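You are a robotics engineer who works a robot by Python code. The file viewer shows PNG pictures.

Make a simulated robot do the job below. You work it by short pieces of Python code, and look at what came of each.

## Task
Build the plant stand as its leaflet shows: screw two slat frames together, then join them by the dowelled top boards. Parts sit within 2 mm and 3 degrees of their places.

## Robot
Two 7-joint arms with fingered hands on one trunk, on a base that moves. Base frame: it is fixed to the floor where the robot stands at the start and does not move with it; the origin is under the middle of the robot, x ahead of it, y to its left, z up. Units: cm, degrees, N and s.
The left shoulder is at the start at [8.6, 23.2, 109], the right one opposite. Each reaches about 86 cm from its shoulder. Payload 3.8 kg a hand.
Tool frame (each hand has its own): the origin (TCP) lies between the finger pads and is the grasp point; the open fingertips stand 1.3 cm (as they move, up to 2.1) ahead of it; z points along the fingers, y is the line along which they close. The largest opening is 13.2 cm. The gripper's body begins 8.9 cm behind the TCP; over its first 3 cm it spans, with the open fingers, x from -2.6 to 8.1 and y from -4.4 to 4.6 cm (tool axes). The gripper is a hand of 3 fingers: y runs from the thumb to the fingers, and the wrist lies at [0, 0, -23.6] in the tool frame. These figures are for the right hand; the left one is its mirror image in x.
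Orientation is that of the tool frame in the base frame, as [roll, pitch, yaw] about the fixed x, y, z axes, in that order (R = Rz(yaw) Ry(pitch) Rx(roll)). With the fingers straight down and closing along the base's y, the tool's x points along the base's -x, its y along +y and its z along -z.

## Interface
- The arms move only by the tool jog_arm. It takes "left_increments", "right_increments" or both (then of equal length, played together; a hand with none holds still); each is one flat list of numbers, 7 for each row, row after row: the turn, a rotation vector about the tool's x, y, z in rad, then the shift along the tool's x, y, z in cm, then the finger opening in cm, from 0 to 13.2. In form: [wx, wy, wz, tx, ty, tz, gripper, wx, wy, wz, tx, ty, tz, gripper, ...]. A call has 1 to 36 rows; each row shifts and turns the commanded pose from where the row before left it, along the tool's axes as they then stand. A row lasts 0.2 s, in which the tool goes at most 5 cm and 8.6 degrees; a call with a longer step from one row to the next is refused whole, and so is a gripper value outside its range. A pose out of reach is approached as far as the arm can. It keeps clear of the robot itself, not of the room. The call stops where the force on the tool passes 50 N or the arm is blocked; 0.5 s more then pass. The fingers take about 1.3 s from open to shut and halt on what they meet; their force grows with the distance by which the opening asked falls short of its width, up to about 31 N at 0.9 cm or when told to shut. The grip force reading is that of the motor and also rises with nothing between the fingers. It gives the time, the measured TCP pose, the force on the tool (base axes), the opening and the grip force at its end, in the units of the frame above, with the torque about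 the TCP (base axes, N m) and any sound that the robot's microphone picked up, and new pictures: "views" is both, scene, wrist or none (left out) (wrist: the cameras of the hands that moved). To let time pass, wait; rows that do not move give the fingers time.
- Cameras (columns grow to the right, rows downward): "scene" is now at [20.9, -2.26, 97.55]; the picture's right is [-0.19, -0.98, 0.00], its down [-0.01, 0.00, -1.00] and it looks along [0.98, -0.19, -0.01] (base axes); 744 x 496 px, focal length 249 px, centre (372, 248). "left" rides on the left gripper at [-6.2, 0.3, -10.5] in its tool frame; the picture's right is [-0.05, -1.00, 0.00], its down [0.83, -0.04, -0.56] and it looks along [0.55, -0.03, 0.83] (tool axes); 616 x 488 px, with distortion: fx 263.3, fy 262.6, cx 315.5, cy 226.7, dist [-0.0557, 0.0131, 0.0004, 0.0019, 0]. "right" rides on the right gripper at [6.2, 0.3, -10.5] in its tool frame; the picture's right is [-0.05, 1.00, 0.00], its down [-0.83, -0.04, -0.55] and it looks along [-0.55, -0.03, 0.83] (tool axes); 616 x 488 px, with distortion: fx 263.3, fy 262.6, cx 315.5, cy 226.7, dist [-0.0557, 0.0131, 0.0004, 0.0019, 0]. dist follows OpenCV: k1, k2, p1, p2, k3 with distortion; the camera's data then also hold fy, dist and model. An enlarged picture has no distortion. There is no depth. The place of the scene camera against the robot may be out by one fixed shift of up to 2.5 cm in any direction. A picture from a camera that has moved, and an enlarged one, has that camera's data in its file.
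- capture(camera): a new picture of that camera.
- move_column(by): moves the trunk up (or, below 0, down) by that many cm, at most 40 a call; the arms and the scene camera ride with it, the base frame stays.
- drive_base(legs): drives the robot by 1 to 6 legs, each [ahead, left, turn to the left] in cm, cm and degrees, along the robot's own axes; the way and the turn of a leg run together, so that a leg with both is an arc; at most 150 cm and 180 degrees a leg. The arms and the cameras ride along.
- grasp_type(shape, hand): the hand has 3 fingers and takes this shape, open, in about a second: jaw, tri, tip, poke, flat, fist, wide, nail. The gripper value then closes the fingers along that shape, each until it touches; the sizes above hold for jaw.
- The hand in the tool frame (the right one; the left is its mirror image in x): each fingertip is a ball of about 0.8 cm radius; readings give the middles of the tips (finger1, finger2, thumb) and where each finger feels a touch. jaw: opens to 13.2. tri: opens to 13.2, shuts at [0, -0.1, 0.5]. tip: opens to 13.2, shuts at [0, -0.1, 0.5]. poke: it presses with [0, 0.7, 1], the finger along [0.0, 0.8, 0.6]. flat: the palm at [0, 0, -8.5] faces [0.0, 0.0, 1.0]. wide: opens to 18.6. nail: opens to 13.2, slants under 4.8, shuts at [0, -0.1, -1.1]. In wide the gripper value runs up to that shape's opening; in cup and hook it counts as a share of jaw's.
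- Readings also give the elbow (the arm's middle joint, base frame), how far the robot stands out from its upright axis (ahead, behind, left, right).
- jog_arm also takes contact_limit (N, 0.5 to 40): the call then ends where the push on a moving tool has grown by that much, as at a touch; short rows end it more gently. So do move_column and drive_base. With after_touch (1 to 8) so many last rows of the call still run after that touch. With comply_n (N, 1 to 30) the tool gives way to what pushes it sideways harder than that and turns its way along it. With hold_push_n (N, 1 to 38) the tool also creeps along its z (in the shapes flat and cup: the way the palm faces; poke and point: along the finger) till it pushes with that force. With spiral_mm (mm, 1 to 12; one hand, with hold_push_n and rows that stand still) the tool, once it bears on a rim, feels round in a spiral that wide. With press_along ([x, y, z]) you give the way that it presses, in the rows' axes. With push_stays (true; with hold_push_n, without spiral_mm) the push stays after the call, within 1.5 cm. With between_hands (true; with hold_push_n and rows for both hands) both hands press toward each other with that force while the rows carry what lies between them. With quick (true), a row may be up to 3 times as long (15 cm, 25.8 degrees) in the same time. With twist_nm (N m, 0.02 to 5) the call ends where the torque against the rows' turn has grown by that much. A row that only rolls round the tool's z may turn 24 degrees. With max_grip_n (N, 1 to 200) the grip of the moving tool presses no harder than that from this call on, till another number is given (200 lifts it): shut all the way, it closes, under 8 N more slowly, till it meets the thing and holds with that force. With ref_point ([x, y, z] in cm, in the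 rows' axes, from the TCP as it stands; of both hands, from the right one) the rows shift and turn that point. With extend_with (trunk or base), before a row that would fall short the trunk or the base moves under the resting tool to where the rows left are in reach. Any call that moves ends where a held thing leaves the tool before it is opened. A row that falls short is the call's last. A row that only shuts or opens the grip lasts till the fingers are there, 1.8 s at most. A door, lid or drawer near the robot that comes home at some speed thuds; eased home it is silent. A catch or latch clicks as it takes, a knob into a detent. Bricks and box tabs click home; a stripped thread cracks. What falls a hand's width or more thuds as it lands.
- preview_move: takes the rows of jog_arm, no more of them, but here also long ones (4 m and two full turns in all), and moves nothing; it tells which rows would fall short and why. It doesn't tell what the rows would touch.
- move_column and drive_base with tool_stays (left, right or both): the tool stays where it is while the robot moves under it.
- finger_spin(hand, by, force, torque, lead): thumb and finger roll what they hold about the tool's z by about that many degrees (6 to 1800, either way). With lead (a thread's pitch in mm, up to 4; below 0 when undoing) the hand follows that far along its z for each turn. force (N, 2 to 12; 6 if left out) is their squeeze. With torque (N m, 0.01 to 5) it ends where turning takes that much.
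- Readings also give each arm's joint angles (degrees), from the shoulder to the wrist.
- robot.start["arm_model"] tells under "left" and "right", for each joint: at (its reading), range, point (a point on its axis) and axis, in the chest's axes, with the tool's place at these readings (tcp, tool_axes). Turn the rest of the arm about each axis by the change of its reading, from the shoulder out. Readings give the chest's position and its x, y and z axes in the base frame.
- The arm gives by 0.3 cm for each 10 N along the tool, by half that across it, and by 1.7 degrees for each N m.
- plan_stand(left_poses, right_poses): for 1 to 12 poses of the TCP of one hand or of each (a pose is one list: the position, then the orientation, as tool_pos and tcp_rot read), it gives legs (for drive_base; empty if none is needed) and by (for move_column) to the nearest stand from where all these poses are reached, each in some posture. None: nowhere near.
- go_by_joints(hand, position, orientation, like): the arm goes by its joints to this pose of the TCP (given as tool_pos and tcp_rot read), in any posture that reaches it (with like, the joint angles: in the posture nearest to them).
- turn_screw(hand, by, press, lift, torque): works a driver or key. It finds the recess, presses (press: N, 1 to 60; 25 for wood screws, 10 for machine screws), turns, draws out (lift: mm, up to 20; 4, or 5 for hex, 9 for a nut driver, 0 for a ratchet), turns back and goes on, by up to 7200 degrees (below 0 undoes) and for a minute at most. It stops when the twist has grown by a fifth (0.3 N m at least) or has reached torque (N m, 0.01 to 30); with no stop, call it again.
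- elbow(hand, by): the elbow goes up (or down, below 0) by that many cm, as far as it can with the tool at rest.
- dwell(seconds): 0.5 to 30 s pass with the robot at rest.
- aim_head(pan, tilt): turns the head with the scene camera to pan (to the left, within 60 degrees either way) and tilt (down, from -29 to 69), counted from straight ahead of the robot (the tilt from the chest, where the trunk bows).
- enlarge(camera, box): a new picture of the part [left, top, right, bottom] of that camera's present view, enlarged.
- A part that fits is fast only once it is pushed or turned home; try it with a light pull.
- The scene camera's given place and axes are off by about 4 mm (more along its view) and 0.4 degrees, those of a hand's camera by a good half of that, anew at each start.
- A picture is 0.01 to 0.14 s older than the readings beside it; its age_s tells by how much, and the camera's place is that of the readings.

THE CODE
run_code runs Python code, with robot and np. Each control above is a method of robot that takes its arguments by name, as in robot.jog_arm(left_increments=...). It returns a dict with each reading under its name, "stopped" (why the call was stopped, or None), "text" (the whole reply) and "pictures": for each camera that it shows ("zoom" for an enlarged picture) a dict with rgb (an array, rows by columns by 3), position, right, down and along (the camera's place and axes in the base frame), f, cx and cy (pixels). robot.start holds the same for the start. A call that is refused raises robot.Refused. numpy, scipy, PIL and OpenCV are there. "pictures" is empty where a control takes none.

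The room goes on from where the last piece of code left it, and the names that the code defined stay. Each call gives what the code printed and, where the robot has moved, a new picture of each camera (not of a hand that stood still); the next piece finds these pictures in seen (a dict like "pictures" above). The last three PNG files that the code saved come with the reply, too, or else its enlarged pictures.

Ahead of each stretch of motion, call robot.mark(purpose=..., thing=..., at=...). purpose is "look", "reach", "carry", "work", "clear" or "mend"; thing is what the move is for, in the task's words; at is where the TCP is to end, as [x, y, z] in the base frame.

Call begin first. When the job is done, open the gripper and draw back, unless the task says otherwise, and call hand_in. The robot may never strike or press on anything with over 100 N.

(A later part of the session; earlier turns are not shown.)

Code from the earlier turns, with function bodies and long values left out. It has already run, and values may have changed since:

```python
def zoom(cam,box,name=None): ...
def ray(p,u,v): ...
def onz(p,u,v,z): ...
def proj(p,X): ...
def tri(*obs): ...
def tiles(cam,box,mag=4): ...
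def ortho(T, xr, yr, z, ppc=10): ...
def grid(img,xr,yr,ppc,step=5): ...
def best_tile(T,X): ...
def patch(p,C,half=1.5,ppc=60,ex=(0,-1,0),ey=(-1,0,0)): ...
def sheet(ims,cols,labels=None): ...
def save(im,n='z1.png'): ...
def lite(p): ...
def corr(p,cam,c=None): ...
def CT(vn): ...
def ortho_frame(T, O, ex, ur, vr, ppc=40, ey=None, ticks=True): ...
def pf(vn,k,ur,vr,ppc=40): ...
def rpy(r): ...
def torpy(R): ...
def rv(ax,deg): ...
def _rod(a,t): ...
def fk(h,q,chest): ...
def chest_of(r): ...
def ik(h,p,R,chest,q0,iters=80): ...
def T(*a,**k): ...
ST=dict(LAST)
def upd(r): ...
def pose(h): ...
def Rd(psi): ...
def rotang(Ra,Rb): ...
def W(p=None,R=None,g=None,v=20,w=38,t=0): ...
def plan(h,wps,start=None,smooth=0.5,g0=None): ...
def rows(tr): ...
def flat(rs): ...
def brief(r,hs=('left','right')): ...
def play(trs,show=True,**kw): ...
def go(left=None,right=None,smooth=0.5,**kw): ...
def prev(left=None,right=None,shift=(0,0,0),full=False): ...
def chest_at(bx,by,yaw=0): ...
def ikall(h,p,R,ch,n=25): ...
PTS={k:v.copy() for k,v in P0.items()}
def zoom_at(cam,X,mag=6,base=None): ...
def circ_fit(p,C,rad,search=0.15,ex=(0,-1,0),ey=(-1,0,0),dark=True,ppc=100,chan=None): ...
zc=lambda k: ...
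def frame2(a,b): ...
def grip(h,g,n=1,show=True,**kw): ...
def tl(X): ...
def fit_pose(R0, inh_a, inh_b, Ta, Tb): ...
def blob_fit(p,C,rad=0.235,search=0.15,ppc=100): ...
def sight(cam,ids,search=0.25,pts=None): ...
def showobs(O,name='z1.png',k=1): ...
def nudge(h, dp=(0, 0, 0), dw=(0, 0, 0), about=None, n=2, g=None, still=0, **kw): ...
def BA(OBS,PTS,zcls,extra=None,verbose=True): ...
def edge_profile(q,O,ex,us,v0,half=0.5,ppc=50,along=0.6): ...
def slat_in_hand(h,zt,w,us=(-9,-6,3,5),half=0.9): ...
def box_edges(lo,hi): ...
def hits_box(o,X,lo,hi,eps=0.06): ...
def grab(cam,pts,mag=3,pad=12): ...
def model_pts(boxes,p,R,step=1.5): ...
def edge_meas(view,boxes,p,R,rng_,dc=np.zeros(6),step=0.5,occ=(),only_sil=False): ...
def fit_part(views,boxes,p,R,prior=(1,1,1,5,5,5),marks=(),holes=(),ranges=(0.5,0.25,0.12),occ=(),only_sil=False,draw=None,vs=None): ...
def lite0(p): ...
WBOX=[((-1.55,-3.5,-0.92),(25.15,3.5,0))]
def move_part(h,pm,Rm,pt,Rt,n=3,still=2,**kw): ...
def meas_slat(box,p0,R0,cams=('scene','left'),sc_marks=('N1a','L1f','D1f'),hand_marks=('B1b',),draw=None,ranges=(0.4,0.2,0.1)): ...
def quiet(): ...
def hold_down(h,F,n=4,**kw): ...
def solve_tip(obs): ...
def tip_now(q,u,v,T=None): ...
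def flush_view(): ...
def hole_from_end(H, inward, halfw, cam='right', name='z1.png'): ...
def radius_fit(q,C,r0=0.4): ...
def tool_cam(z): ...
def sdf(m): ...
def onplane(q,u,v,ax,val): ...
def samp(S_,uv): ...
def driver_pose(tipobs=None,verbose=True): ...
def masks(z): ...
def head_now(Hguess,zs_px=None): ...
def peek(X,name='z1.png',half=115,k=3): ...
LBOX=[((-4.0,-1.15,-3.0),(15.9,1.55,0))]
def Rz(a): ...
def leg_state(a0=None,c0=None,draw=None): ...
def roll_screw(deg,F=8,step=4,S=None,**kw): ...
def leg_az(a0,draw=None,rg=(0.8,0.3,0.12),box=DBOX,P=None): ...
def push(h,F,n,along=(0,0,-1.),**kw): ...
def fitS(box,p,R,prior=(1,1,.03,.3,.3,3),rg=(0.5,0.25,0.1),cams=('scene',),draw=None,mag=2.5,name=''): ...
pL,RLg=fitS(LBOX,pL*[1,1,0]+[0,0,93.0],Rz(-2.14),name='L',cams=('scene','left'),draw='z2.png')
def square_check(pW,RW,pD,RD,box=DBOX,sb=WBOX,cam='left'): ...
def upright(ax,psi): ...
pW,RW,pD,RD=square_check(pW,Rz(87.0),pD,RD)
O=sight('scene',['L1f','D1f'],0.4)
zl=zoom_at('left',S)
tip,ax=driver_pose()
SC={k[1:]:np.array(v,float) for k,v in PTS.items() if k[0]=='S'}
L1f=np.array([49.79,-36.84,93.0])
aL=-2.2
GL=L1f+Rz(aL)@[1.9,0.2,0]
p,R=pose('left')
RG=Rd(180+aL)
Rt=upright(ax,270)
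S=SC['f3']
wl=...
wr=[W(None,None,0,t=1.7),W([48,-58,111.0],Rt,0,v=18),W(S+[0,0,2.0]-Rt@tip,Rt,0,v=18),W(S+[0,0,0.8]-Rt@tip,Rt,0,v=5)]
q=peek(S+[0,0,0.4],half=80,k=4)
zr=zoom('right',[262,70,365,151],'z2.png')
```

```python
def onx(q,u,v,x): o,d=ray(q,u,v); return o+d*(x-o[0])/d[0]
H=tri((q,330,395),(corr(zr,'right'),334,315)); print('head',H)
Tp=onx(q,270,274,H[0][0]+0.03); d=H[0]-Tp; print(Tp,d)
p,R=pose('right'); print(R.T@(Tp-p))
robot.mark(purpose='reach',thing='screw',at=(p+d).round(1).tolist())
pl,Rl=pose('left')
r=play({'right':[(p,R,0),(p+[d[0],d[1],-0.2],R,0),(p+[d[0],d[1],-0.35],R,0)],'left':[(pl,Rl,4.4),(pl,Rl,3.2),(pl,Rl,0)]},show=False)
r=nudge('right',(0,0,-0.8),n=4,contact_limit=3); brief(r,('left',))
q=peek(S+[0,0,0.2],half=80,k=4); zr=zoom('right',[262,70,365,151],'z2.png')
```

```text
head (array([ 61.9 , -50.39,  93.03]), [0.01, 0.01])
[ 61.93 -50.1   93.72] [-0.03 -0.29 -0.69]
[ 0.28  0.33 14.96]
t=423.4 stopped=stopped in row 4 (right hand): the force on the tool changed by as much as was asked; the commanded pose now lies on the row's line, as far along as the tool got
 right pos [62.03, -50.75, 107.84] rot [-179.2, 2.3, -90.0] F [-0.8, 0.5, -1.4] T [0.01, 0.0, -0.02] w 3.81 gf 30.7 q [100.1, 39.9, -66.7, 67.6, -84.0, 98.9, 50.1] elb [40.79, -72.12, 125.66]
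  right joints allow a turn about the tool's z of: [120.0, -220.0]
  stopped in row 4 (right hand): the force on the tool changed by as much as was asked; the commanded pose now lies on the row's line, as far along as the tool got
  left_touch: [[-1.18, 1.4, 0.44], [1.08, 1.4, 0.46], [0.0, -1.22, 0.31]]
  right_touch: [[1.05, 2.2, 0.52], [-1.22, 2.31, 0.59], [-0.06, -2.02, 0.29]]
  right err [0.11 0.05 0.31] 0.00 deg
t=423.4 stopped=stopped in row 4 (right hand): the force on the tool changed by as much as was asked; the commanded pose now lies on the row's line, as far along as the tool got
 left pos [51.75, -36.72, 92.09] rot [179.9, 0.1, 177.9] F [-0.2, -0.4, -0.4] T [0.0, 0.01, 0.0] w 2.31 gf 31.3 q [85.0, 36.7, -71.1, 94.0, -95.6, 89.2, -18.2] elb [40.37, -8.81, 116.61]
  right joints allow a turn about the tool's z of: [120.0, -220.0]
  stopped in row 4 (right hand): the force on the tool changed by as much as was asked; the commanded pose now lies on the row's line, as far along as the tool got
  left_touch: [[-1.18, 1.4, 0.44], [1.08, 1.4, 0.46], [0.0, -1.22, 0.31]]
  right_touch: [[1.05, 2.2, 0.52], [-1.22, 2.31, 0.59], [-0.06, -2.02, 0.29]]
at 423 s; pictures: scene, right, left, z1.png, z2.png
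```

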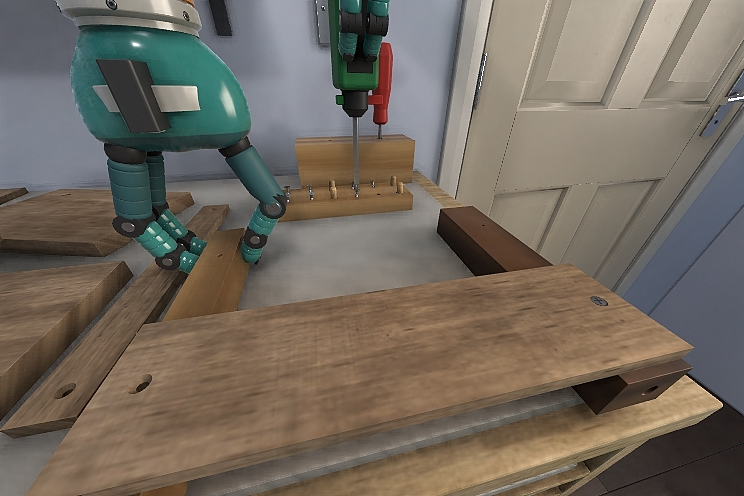

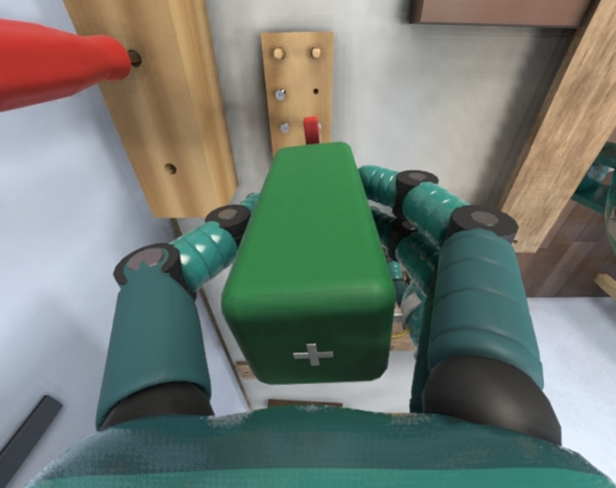

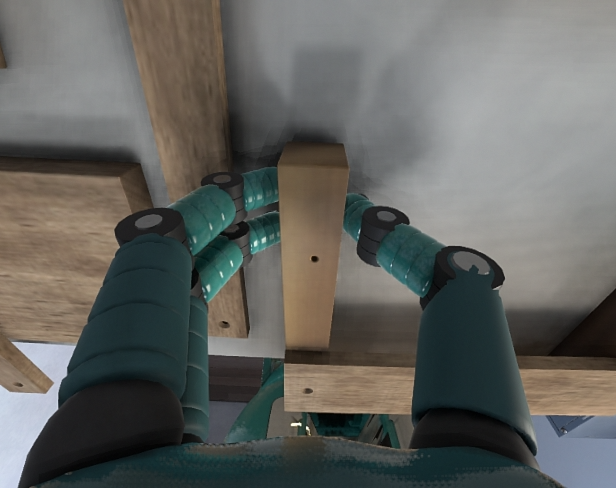

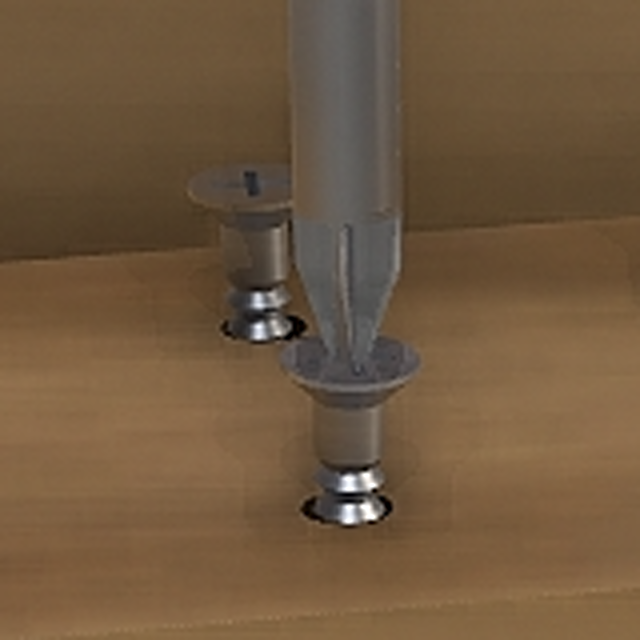

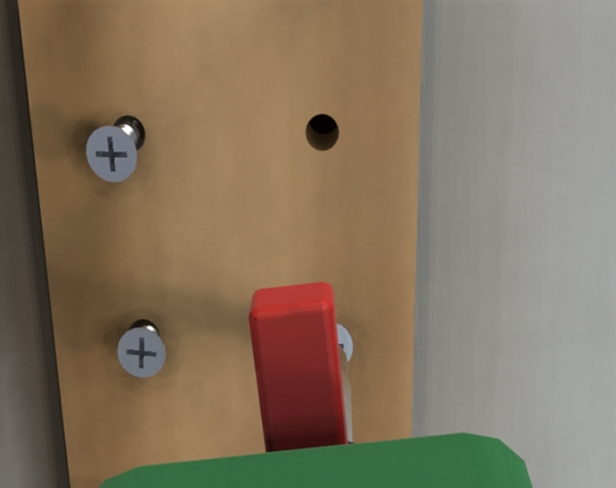

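```python
robot.mark(purpose='carry',thing='screw',at=[62.0,-50.75,112.0])
p,R=pose('right')
r=play({'right':[(p+[0,0,dz],R,0) for dz in(0,-0.06,0.2,0.7,1.3,2.0,3.0,3.9,4.3)]})
q=peek(S+[0,0,3.2],half=110,k=3)
pW,RW=fitS(WBOX,pW,RW,name='slat',rg=(0.3,0.15,0.08)); Hb=pW+RW@[23.55,0,0]; PTS['W2b']=Hb
PTS['L1f']=np.array([49.8,-36.7,93.0])
O=sight('scene',['L1f','W2b'],0.4)+sight('left',['L1f','W2b'],0.5); showobs(O,'z3.png',2); print([o['X'] for o in O],Hb)
V=grab('left',np.vstack([model_pts(LBOX,pL,RLg),model_pts(WBOX,pW,RW)]),2)
a=fit_part([V],WBOX,pW,RW,prior=(1,1,.01,.05,.05,3),ranges=(0.4,0.2,0.1),vs=[1e-4]*6); b=fit_part([V],LBOX,np.array([38.4,-36.4,93.0]),Rz(-1.5),prior=(1,1,.01,.05,.05,3),ranges=(0.4,0.2,0.1),vs=[1e-4]*6,draw='z2.png')
print(a[0]+a[1]@[23.55,0,0],torpy(a[1]),b[0],b[0]+b[1]@[11.43,0,0],torpy(b[1]))
```

```text
t=425.4 stopped=None
 right pos [61.99, -50.78, 112.13] rot [-179.2, 2.3, -90.0] F [0.6, 1.6, -3.2] T [-0.04, 0.01, 0.03] w 3.81 gf 30.8 q [104.1, 39.5, -65.7, 63.6, -82.4, 102.7, 48.4] elb [40.23, -71.22, 127.44]
  right joints allow a turn about the tool's z of: [120.0, -220.0]
  left_touch: [[-1.18, 1.37, 0.49], [1.13, 1.38, 0.49], [0.05, -1.3, 0.38]]
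  right_touch: [[1.14, 2.21, 0.48], [-1.15, 2.28, 0.5], [0.03, -1.99, 0.25]]
  right err [-0.04 -0.03 -0.01] 0.00 deg
fit n [174] mad [0.003] sd [0.02 0.03 0.02 0.08 0.12 0.06] view corr [[0.0, -0.0, -0.0, 0.0, 0.0, -0.0]]
slat [ 37.46 -59.81  93.95] [-0.03 -0.07 86.95]
0 L1f s74 0.14 0.10 | 1 W2b s74 -0.01 0.03 | 2 L1f l75 -0.03 -0.03 | 3 W2b l75 0.09 -0.09
[array([ 49.94, -36.6 ,  93.  ]), array([ 38.71, -36.27,  93.98]), array([ 49.77, -36.73,  93.  ]), array([ 38.81, -36.38,  93.98])] [ 38.72 -36.3   93.98]
fit n [93] mad [0.011] sd [0.03 0.02 0.01 0.04 0.05 0.12] view corr [[-0.0, 0.0, -0.0, -0.0, 0.0, 0.0]]
fit n [62] mad [0.009] sd [0.01 0.01 0.01 0.05 0.05 0.07] view corr [[-0.0, 0.0, -0.0, -0.0, -0.0, -0.0]]
[ 38.78 -36.42  93.98] [-0.04 -0.07 87.27] [ 38.43 -36.49  93.  ] [ 49.85 -36.72  92.99] [-0.01  0.02 -1.15]
at 425 s; pictures: scene, right, z1.png, z3.png, z2.png
```

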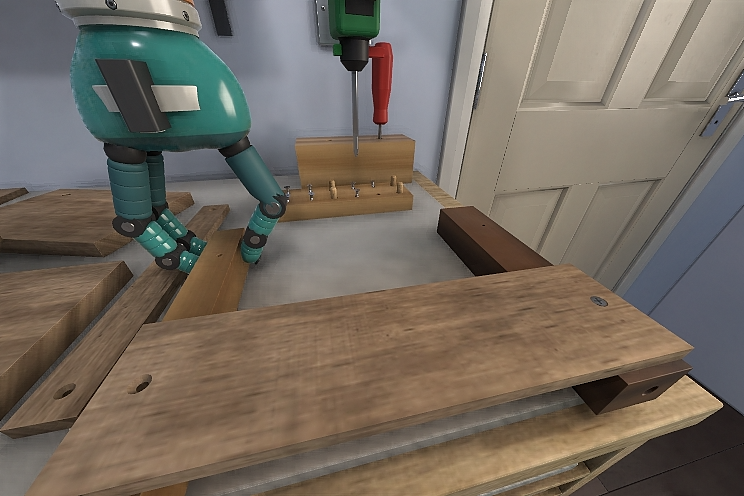

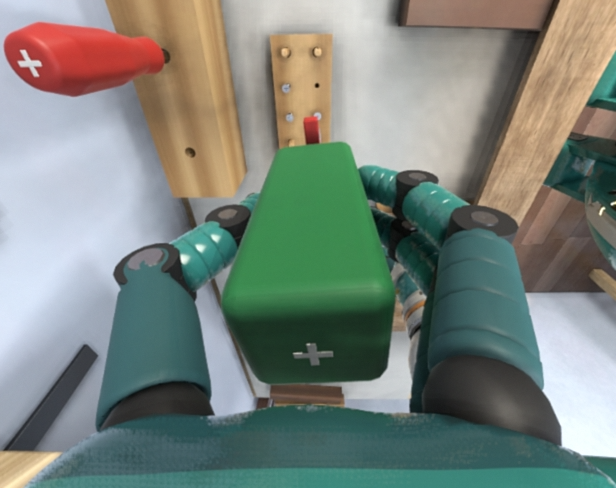

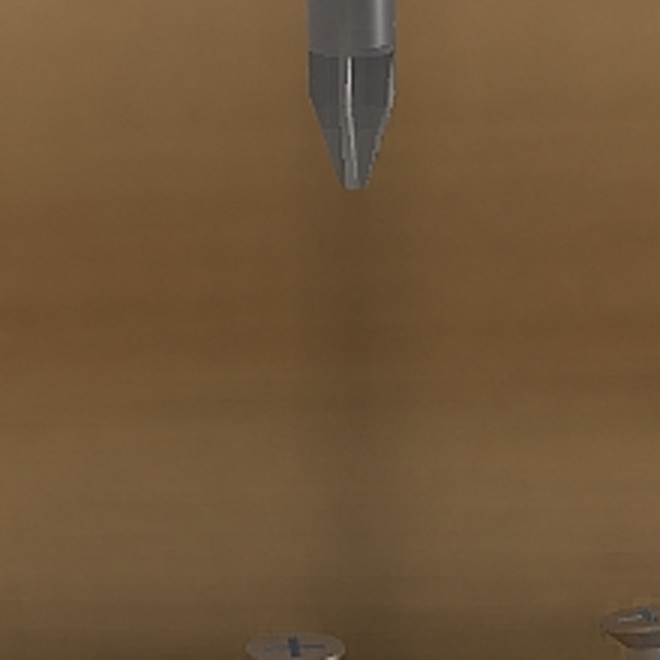

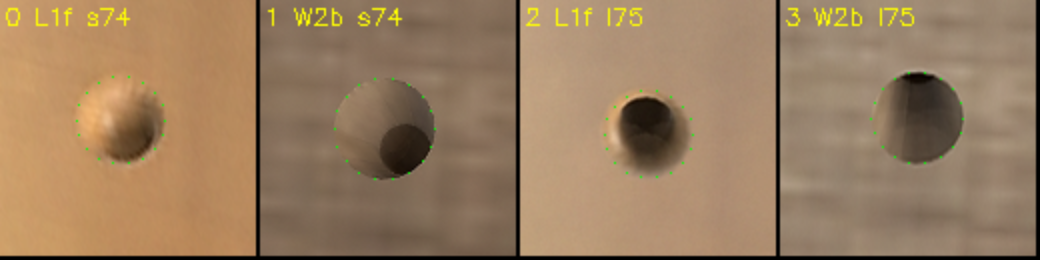

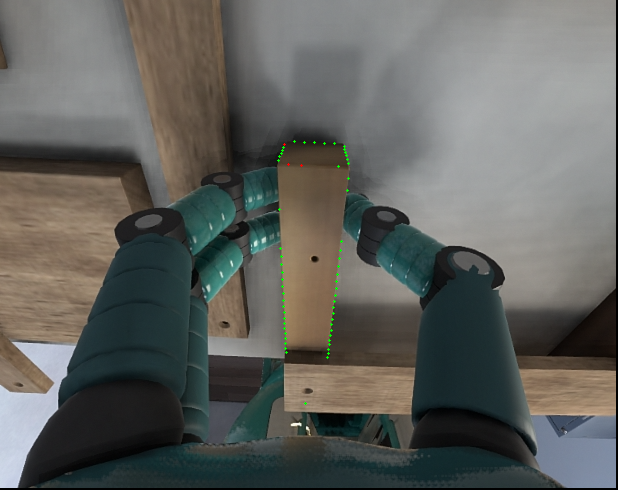

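```python
robot.mark(purpose='mend',thing='screw',at=[62.03,-50.75,107.7])
p,R=pose('right')
r=go(right=[W([62.03,-50.75,108.2],R,0,v=6)],smooth=0.3,show=False)
q=peek(S+[0,0,0.2],half=80,k=4,name='z1.png')
r=nudge('right',(0,0,-0.6),n=3,contact_limit=3)
r=push('right',6,4); brief(r,('right',))
q=peek(S+[0,0,0.2],half=80,k=4,name='z2.png')
```

```text
t=428.2 stopped=stopped in row 3 (right hand): the force on the tool changed by as much as was asked; the commanded pose now lies on the row's line, as far along as the tool got
 right pos [62.06, -50.78, 107.9] rot [-179.2, 2.3, -90.0] F [0.3, 0.6, -1.8] T [0.0, -0.02, -0.01] w 3.78 gf 30.6 q [100.1, 39.9, -66.8, 67.4, -84.0, 98.9, 49.9] elb [40.67, -72.25, 125.43]
  right joints allow a turn about the tool's z of: [120.0, -220.0]
  stopped in row 3 (right hand): the force on the tool changed by as much as was asked; the commanded pose now lies on the row's line, as far along as the tool got
  left_touch: [[-1.15, 1.44, 0.45], [1.1, 1.45, 0.57], [-0.05, -1.29, 0.3]]
  right_touch: [[1.09, 2.16, 0.58], [-1.18, 2.29, 0.6], [0.02, -2.01, 0.33]]
  right err [0.04 0.05 0.23] 0.00 deg
t=429.1 stopped=None
 right pos [62.06, -50.76, 107.87] rot [-179.1, 2.3, -90.0] F [0.0, 0.0, 4.9] T [0.02, 0.02, -0.01] w 3.80 gf 31.1 q [100.0, 39.9, -66.8, 67.4, -84.1, 98.7, 49.8] elb [40.67, -72.25, 125.43]
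  right joints allow a turn about the tool's z of: [120.0, -220.0]
  left_touch: [[-1.2, 1.42, 0.45], [1.09, 1.45, 0.5], [-0.06, -1.26, 0.32]]
  right_touch: [[1.12, 2.24, 0.6], [-1.16, 2.33, 0.69], [0.07, -2.0, 0.38]]
at 430 s; pictures: scene, right, z1.png, z2.png
```

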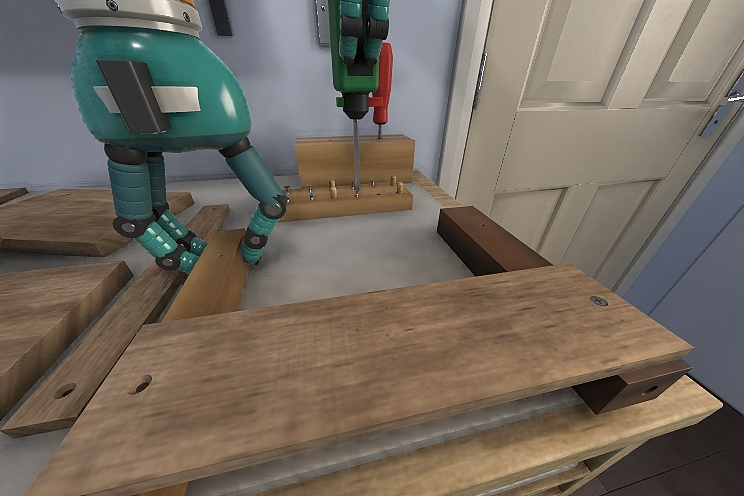

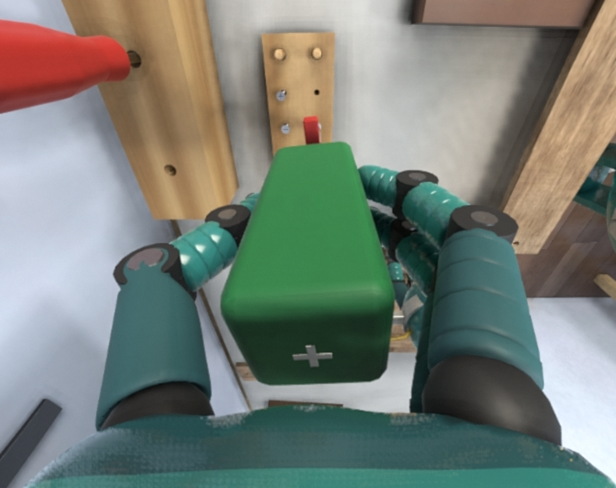

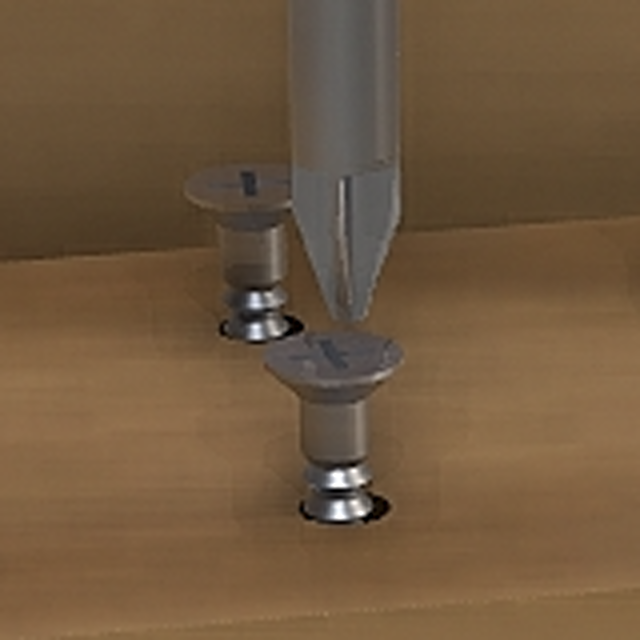

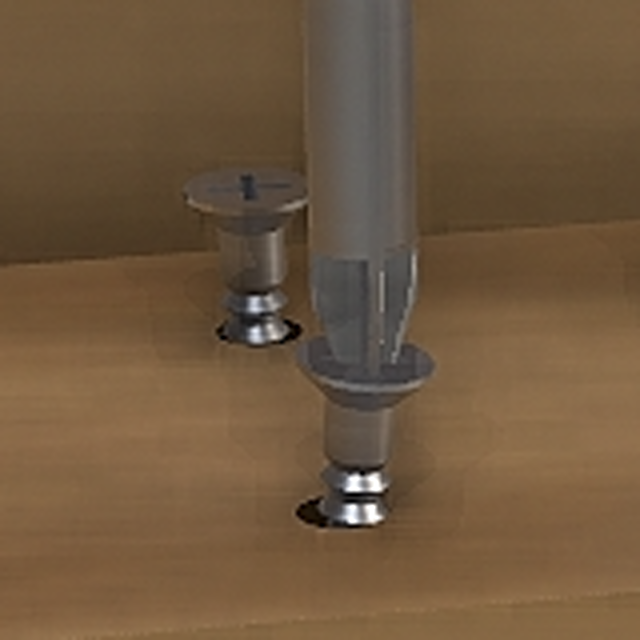

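```python
robot.mark(purpose='carry',thing='screw',at=[62.05,-50.7,112.0])
p,R=pose('right')
r=play({'right':[(p+[0,0.06*(dz>0),dz],R,0) for dz in(0,0.3,0.8,1.4,2.1,3.0,3.9,4.4)]})
q=peek(S+[0,0,3.0],half=110,k=3)
```

```text
t=431.5 stopped=None
 right pos [62.05, -50.68, 112.17] rot [-179.2, 2.3, -90.0] F [0.2, 1.0, -3.9] T [0.02, -0.02, 0.02] w 3.81 gf 30.8 q [104.1, 39.3, -65.8, 63.5, -82.4, 102.6, 48.5] elb [40.17, -71.14, 127.54]
  right joints allow a turn about the tool's z of: [120.0, -220.0]
  left_touch: [[-1.18, 1.42, 0.51], [1.06, 1.35, 0.52], [0.02, -1.33, 0.26]]
  right_touch: [[1.12, 2.12, 0.5], [-1.18, 2.28, 0.55], [0.02, -2.03, 0.29]]
  right err [-0.01  0.02 -0.1 ] 0.10 deg
at 432 s; pictures: scene, right, z1.png
```

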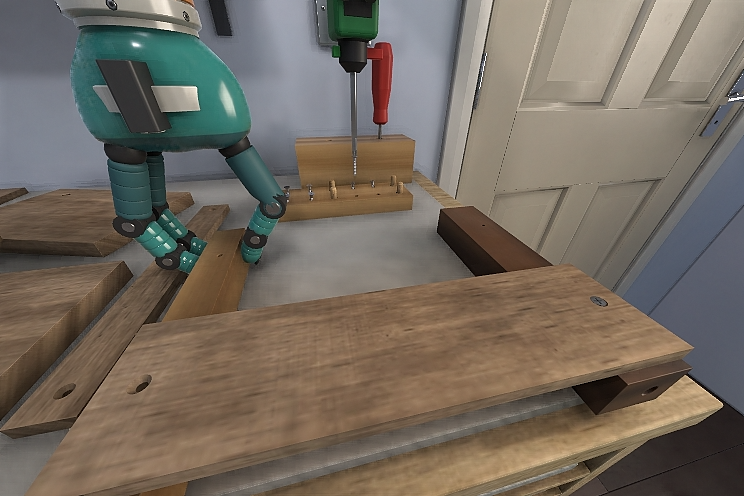

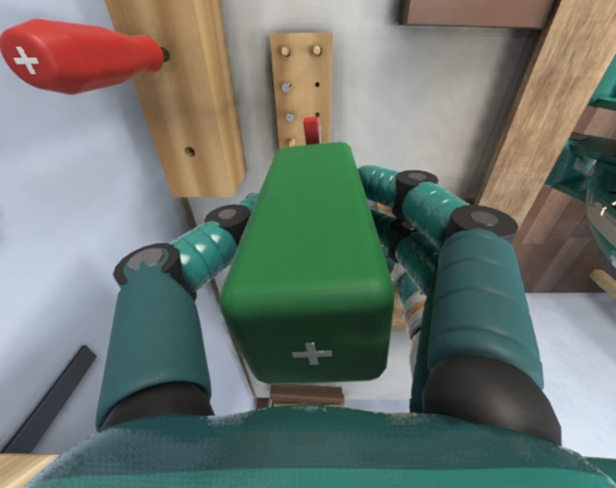

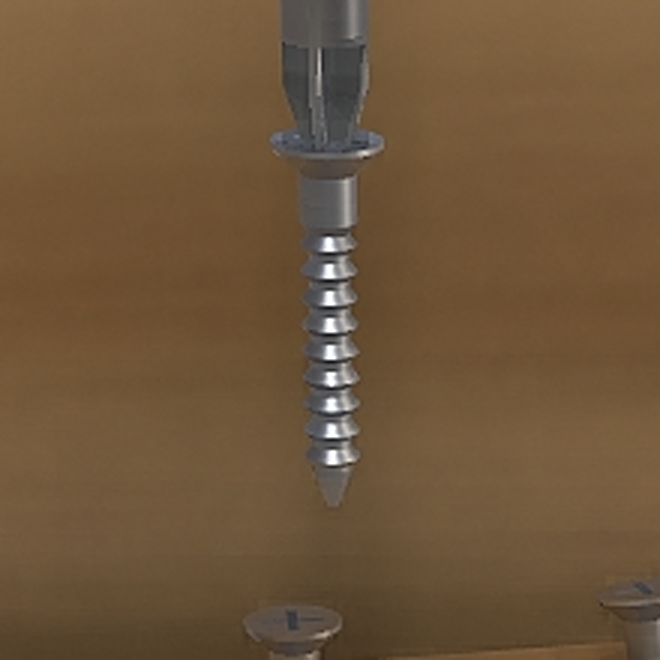

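```python
def tri_obs(O,k): 
    return tri(*[(corr(o['p'],o['cam']),*o['uv']) for o in O if o['id']==k])
def light_state(ids=('L1f','W2b'),box=LBOX,sb=WBOX,pl0=None,az=-2.5,cam='left'):
    O=sight('scene',ids,0.4)+sight(cam,ids,0.5); F=tri_obs(O,ids[0]); H=tri_obs(O,ids[1]); print('foot',F,'hole',H)
    V=grab(cam,np.vstack([model_pts(box,pl0,Rz(az)),model_pts(sb,pW,RW)]),2)
    a=fit_part([V],sb,pW,RW,prior=(1,1,.01,.05,.05,3),ranges=(0.4,0.2,0.1),vs=[1e-4]*6); b=fit_part([V],box,pl0,Rz(az),prior=(1,1,.01,.05,.05,3),ranges=(0.4,0.2,0.1),vs=[1e-4]*6)
    hb=[o['X'] for o in O if o['cam']==cam and o['id']==ids[1]][0]; e=b[1].T@(hb-b[0])
    print('hand: slat az %.2f leg az %.2f rel %.2f; hole across leg %.2f; along (tri) %.2f'%(torpy(a[1])[2],torpy(b[1])[2],torpy(a[1])[2]-torpy(b[1])[2],e[1],11.43-np.linalg.norm((F[0]-H[0])[:2])))
    return F[0],H[0],torpy(a[1])[2],torpy(b[1])[2],e[1]
F,H,aS,aL,ey=light_state(pl0=np.array([38.4,-36.5,93.0]),az=-1.2); quiet()
```

```text
foot (array([ 49.81, -36.66,  93.06]), [0.008, 0.008]) hole (array([ 38.72, -36.25,  93.95]), [0.014, 0.014])
fit n [95] mad [0.009] sd [0.03 0.02 0.01 0.04 0.05 0.12] view corr [[-0.0, 0.0, -0.0, -0.0, 0.0, 0.0]]
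fit n [64] mad [0.008] sd [0.01 0.01 0.01 0.05 0.05 0.07] view corr [[0.0, 0.0, -0.0, -0.0, -0.0, -0.0]]
hand: slat az 87.07 leg az -1.40 rel 88.47; hole across leg 0.12; along (tri) 0.33
at 432 s; pictures: q.png
```

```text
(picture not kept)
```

```python
robot.mark(purpose='carry',thing='screw',at=[38.7,-36.3,111.8])
tip,ax=driver_pose(); PT=tip+2.38*ax; Rt=upright(ax,270)
tg=H+[0,0,0.6]-Rt@PT
wr=[W([52,-53,113.0],Rt,0,v=16),W([41,-51,113.0],Rt,0,v=16),W([tg[0],-43,112.6],Rt,0,v=14),W(tg+[0,0,0.5],Rt,0,v=12),W(tg,Rt,0,v=4)]
prev(right=wr)
p,R=pose('left'); piv=F+Rz(aL)@[-11.43,0,0]; Q=Rz(-1.55)
wl=[W(piv+[0.33,0.11,-0.03]+Q@(p-piv),Q@R,0,t=0.8)]
r=go(left=wl,right=wr,smooth=0.5)
PTS['L1f']=F+[0.33,-0.2,-0.05]
F,H,aS,aL,ey=light_state(pl0=np.array([38.75,-36.4,93.0]),az=-2.8)
q=peek(H+[0,0,0.3],half=200,k=2); zl=zoom_at('left',H+[0,0,0.3]); save(zl['rgb'],'z2.png')
```

```text
driver shift [ 0.06  0.17 -0.64 -1.18  1.85 -2.13] tip [ 0.35  0.15 15.01] axis deg [2.08 0.31] rms 1.0
every row is in reach
right fingertips at the last pose, as now bent (base frame): [[36.2, -37.7, 111.3], [36.0, -35.3, 111.3], [41.3, -36.5, 111.6]]
t=435.4 stopped=None
 left pos [52.07, -36.82, 92.06] rot [179.7, 0.0, 176.4] F [-0.8, 0.2, 0.7] T [0.01, 0.0, 0.04] w 2.29 gf 30.7 q [85.1, 36.0, -71.3, 92.7, -95.6, 89.0, -20.4] elb [40.41, -9.31, 116.65]
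 right pos [38.73, -36.57, 111.78] rot [-179.9, 2.3, -90.1] F [-0.6, 0.5, -3.1] T [0.0, -0.01, 0.01] w 3.81 gf 31.0 q [112.0, 34.4, -65.9, 105.1, -69.4, 93.3, 97.4] elb [40.03, -67.26, 131.37]
  left joints allow a turn about the tool's z of: [150.0, -200.0]
  right joints allow a turn about the tool's z of: [130.0, -270.0]
  left_touch: [[-1.22, 1.32, 0.48], [1.1, 1.36, 0.49], [0.04, -1.34, 0.21]]
  right_touch: [[1.15, 2.07, 0.51], [-1.16, 2.27, 0.55], [-0.1, -2.01, 0.34]]
  left err [-0.03  0.14  0.  ] 0.23 deg
  right err [-0.06 -0.12 -0.16] 0.32 deg
foot (array([ 50.06, -36.89,  93.07]), [0.005, 0.005]) hole (array([ 38.76, -36.25,  93.99]), [0.0, 0.0])
fit n [96] mad [0.011] sd [0.03 0.02 0.01 0.04 0.05 0.12] view corr [[0.0, -0.0, 0.0, 0.0, -0.0, -0.0]]
fit n [66] mad [0.011] sd [0.01 0.01 0.01 0.05 0.05 0.07] view corr [[0.0, 0.0, -0.0, 0.0, -0.0, -0.0]]
hand: slat az 86.84 leg az -2.77 rel 89.61; hole across leg 0.08; along (tri) 0.12
at 435 s; pictures: scene, right, z1.png, z2.png
```

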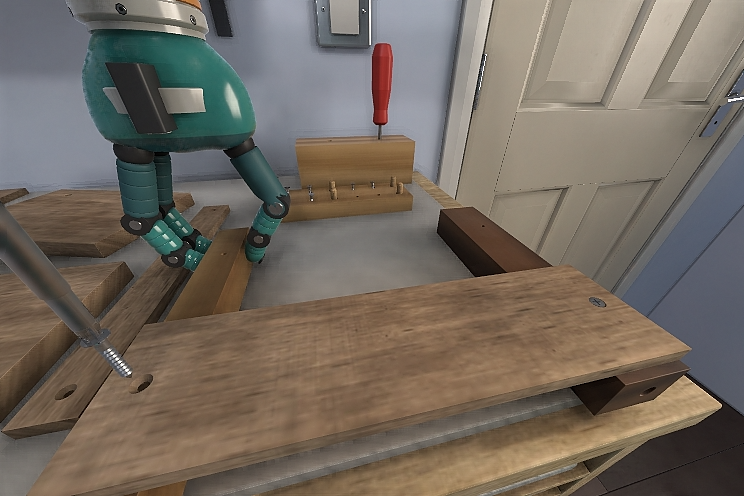

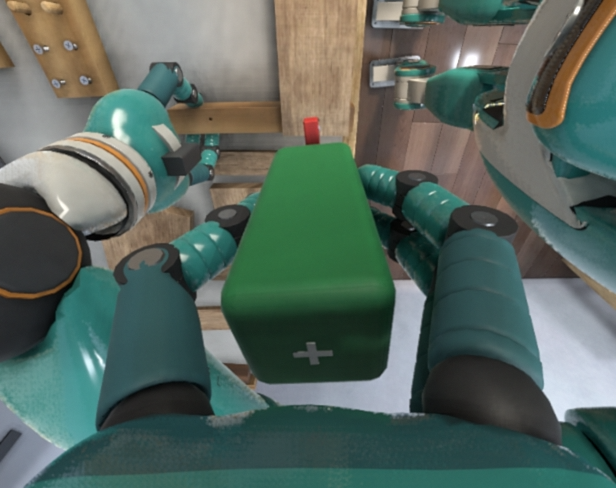

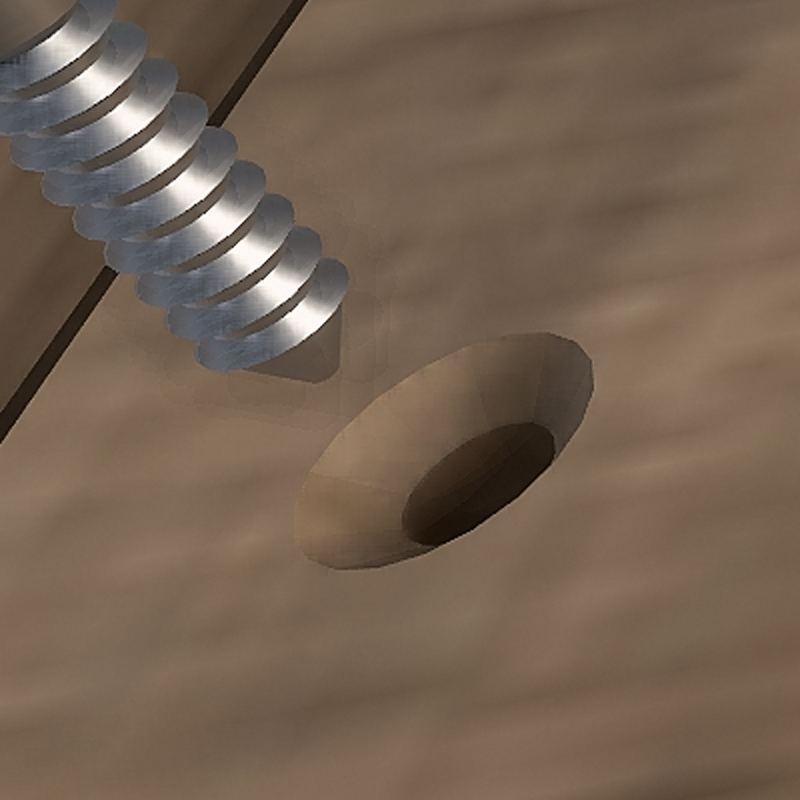

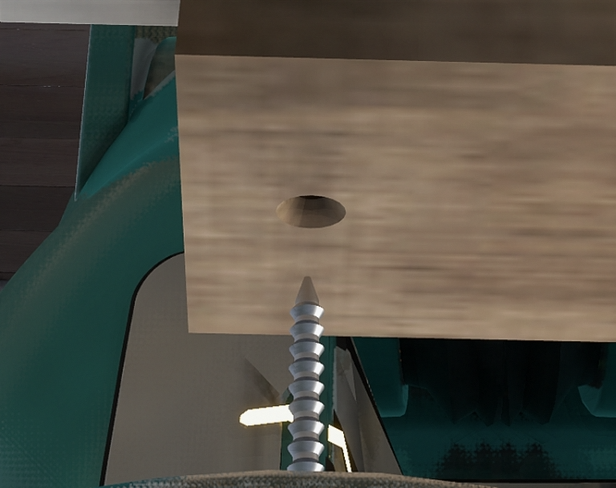

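```python
b=corr(zl,'left')
T_=tri((q,325,373),(b,308,277)); S_=tri((q,446,451),(b,311,211)); print(T_,S_); d=S_[0]-T_[0]; print(d)
p,R=pose('left'); piv=F+Rz(aL)@[-11.43,0,0]; Q=Rz(-0.35); pr,Rr=pose('right'); PT=Rr.T@(T_[0]-pr); print(PT)
robot.mark(purpose='work',thing='screw',at=(pr+d-[0,0,1]).round(1).tolist())
r=go(left=[W(piv+[0.12,0.06,-0.12]+Q@(p-piv),Q@R,0,t=0.4)],right=[W(pr+[d[0],d[1],-0.5],Rr,0,t=0.4)],smooth=0.2,show=False)
F,H,aS,aL,ey=light_state(pl0=np.array([38.8,-36.35,93.0]),az=-3.0)
q=peek(H+[0,0,0.3],half=200,k=2); zl=zoom_at('left',H+[0,0,0.3]); save(zl['rgb'],'z2.png'); print(ST['left_force'])
```

```text
(array([ 38.66, -36.24,  94.65]), [0.004, 0.004]) (array([ 38.75, -36.26,  93.98]), [0.003, 0.003])
[ 0.1  -0.02 -0.67]
[ 0.35  0.1  17.13]
foot (array([ 50.23, -36.98,  93.03]), [0.025, 0.025]) hole (array([ 38.8 , -36.26,  93.95]), [0.027, 0.027])
fit n [91] mad [0.011] sd [0.03 0.02 0.01 0.04 0.05 0.12] view corr [[0.0, -0.0, 0.0, 0.0, -0.0, -0.0]]
fit n [67] mad [0.009] sd [0.01 0.01 0.01 0.05 0.05 0.07] view corr [[-0.0, 0.0, -0.0, -0.0, -0.0, -0.0]]
hand: slat az 86.73 leg az -2.97 rel 89.70; hole across leg 0.12; along (tri) -0.01
[0.1, 0.0, 0.0]
at 437 s; pictures: scene, right, z1.png, z2.png
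```

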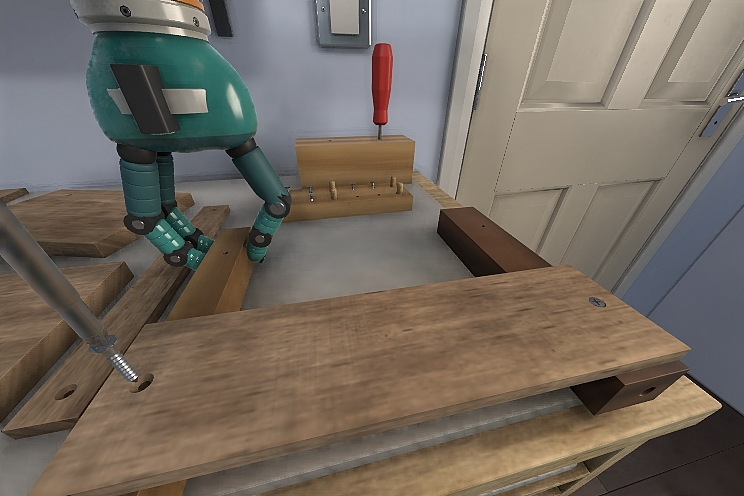

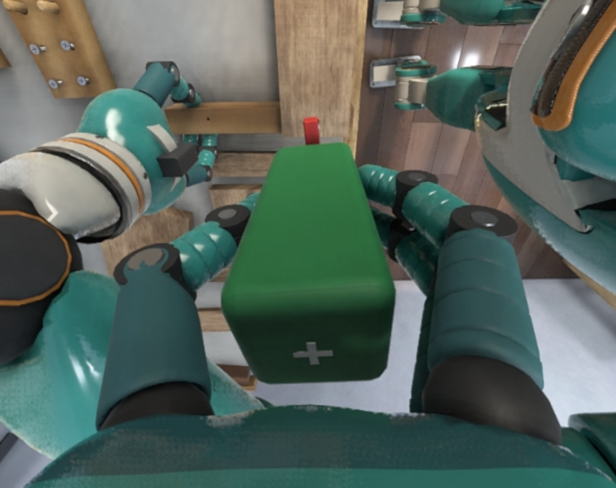

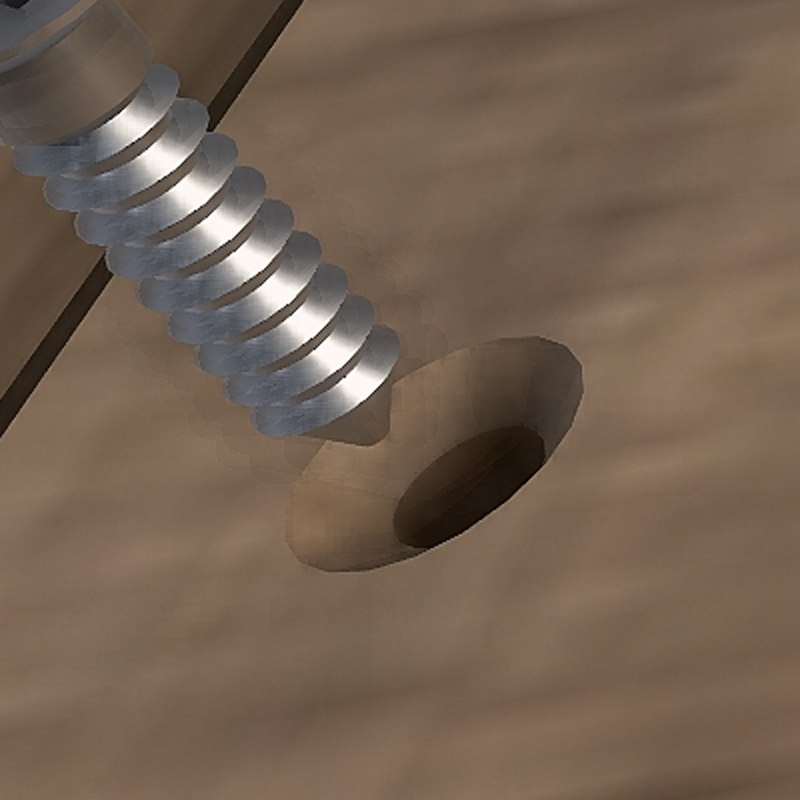

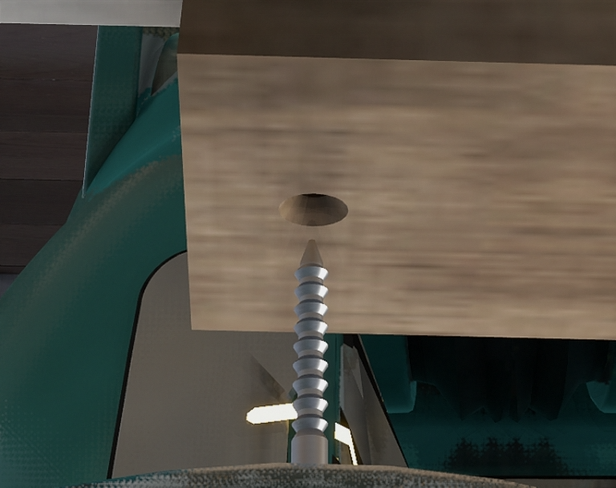

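```python
r=nudge('left',(0,0.02,0),(0,0,-0.35),n=1,show=False)
p0,_=pose('right')
r=nudge('right',(0.03,0,-2.0),n=8,contact_limit=2.5); p,R=pose('right'); print('point',p+R@PT,'went',p-p0)
q=peek(H+[0,0,0.8],half=240,k=2); zl=zoom_at('left',H+[0,0,0.3]); save(zl['rgb'],'z2.png')
```

```text
t=439.4 stopped=stopped in row 8 (right hand): the force on the tool changed by as much as was asked; the commanded pose now lies on the row's line, as far along as the tool got
 right pos [38.8, -36.59, 109.92] rot [-179.8, 2.3, -89.9] F [0.0, 0.9, -2.7] T [-0.01, -0.02, 0.02] w 3.81 gf 31.1 q [110.4, 34.1, -67.2, 106.4, -71.3, 91.8, 97.9] elb [40.16, -67.34, 130.36]
  right joints allow a turn about the tool's z of: [130.0, -270.0]
  stopped in row 8 (right hand): the force on the tool changed by as much as was asked; the commanded pose now lies on the row's line, as far along as the tool got
  left_touch: [[-1.15, 1.43, 0.5], [1.05, 1.34, 0.51], [0.05, -1.33, 0.42]]
  right_touch: [[1.08, 2.07, 0.44], [-1.16, 2.17, 0.59], [0.02, -2.04, 0.28]]
  right err [-0.1   0.06  0.6 ] 0.00 deg
point [ 38.76 -36.26  92.79] went [-0.07  0.06 -1.4 ]
at 440 s; pictures: scene, right, z1.png, z2.png
```

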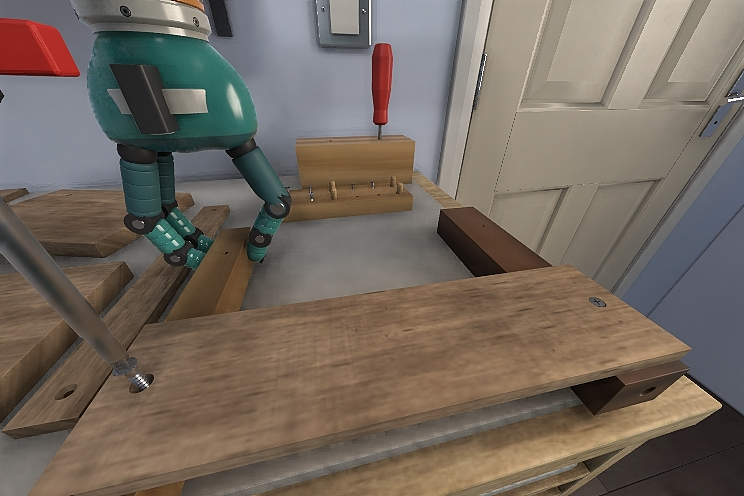

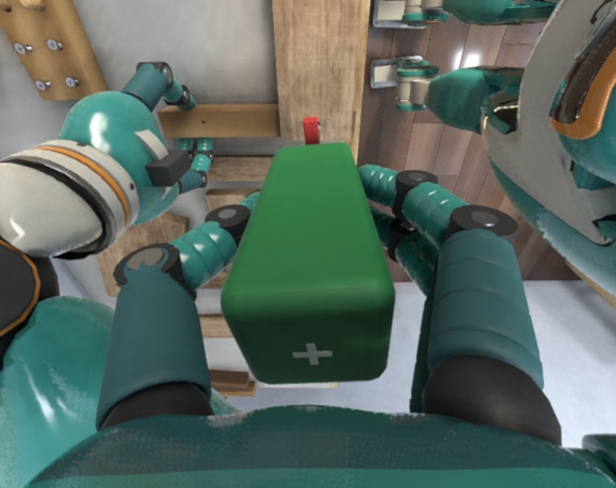

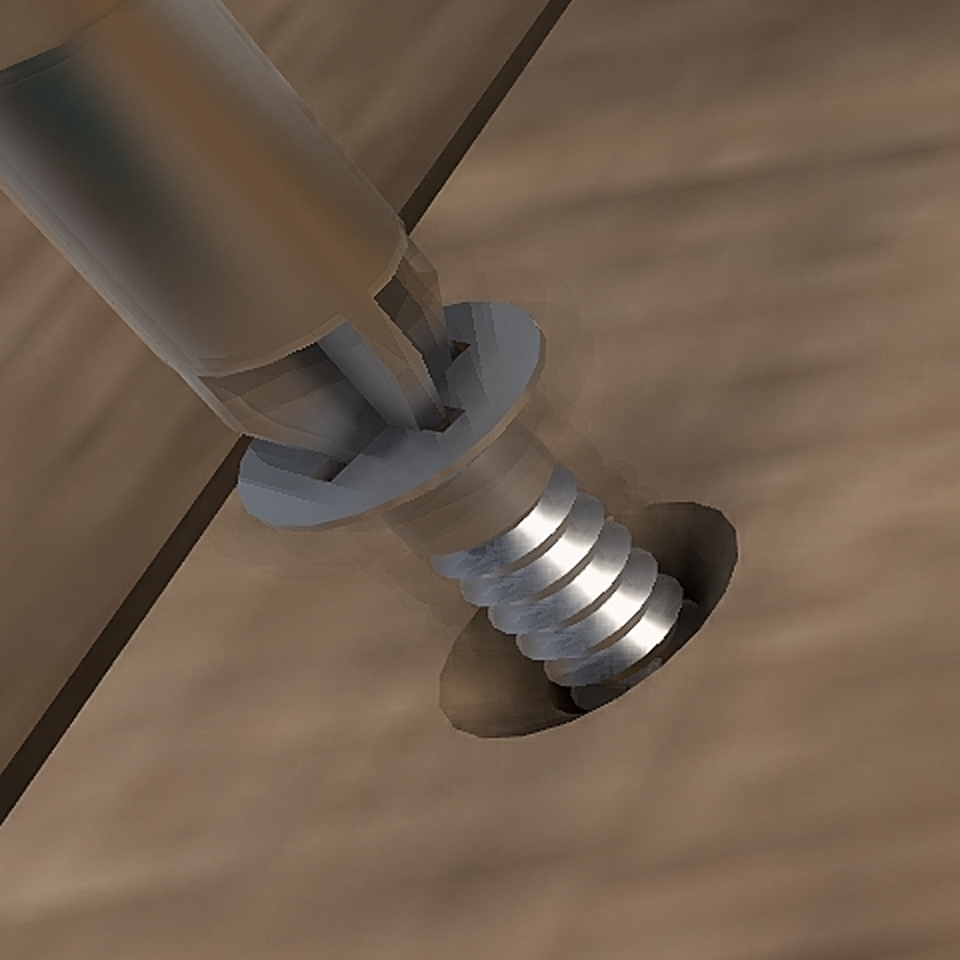

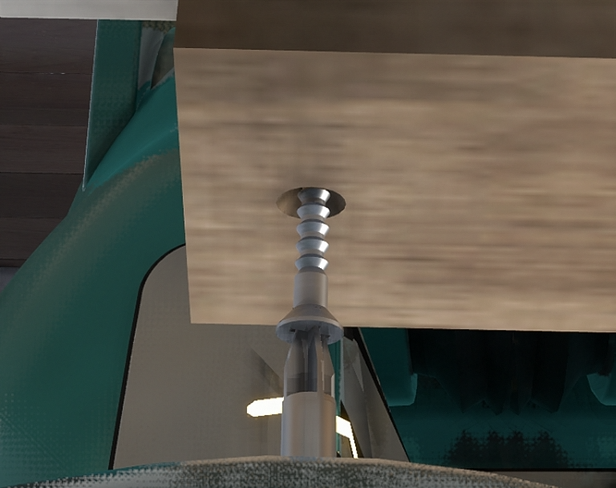

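```python
def run_in(F,z_stop,maxcalls=6,n=10):
    # z_stop: TCP height at which to pause
    last=None
    for i in range(maxcalls):
        z=pose('right')[0][2]; k=n if last is None else int(np.clip((z-z_stop)/max(last,0.01),2,20))
        r=push('right',F,k); z2=pose('right')[0][2]; last=(z-z2)/k
        print(r['time_s'],r['right_tool_pos'],r['right_force'],r['right_wrist_torque'],'L',r['left_force'],r['left_wrist_torque'],r['stopped'],[l for l in r['text'].split('\n') if 'heard' in l])
        if r['stopped'] or z2<=z_stop+0.05 or (i>0 and z-z2<0.02): break
    return r
p,R=pose('right'); z_seat=p[2]-((p+R@PT)[2]+2.5-93.92); print('seat at',z_seat)
r=run_in(17,z_seat+0.25)
q=peek(H+[0,0,0.3],half=200,k=2); zl=zoom_at('left',H+[0,0,0.3]); save(zl['rgb'],'z2.png')
```

```text
seat at 108.54777656756526
441.8 [38.86, -36.45, 109.91] [0.8, -0.2, 11.8] [-0.02, -0.05, 0.03] L [0.6, -0.2, 0.5] [0.01, 0.01, 0.0] None []
446.0 [38.78, -36.53, 109.92] [0.7, -1.1, 13.6] [0.06, -0.01, -0.01] L [0.3, -0.3, -0.5] [0.02, -0.01, -0.01] None []
at 447 s; pictures: scene, z1.png, z2.png
```

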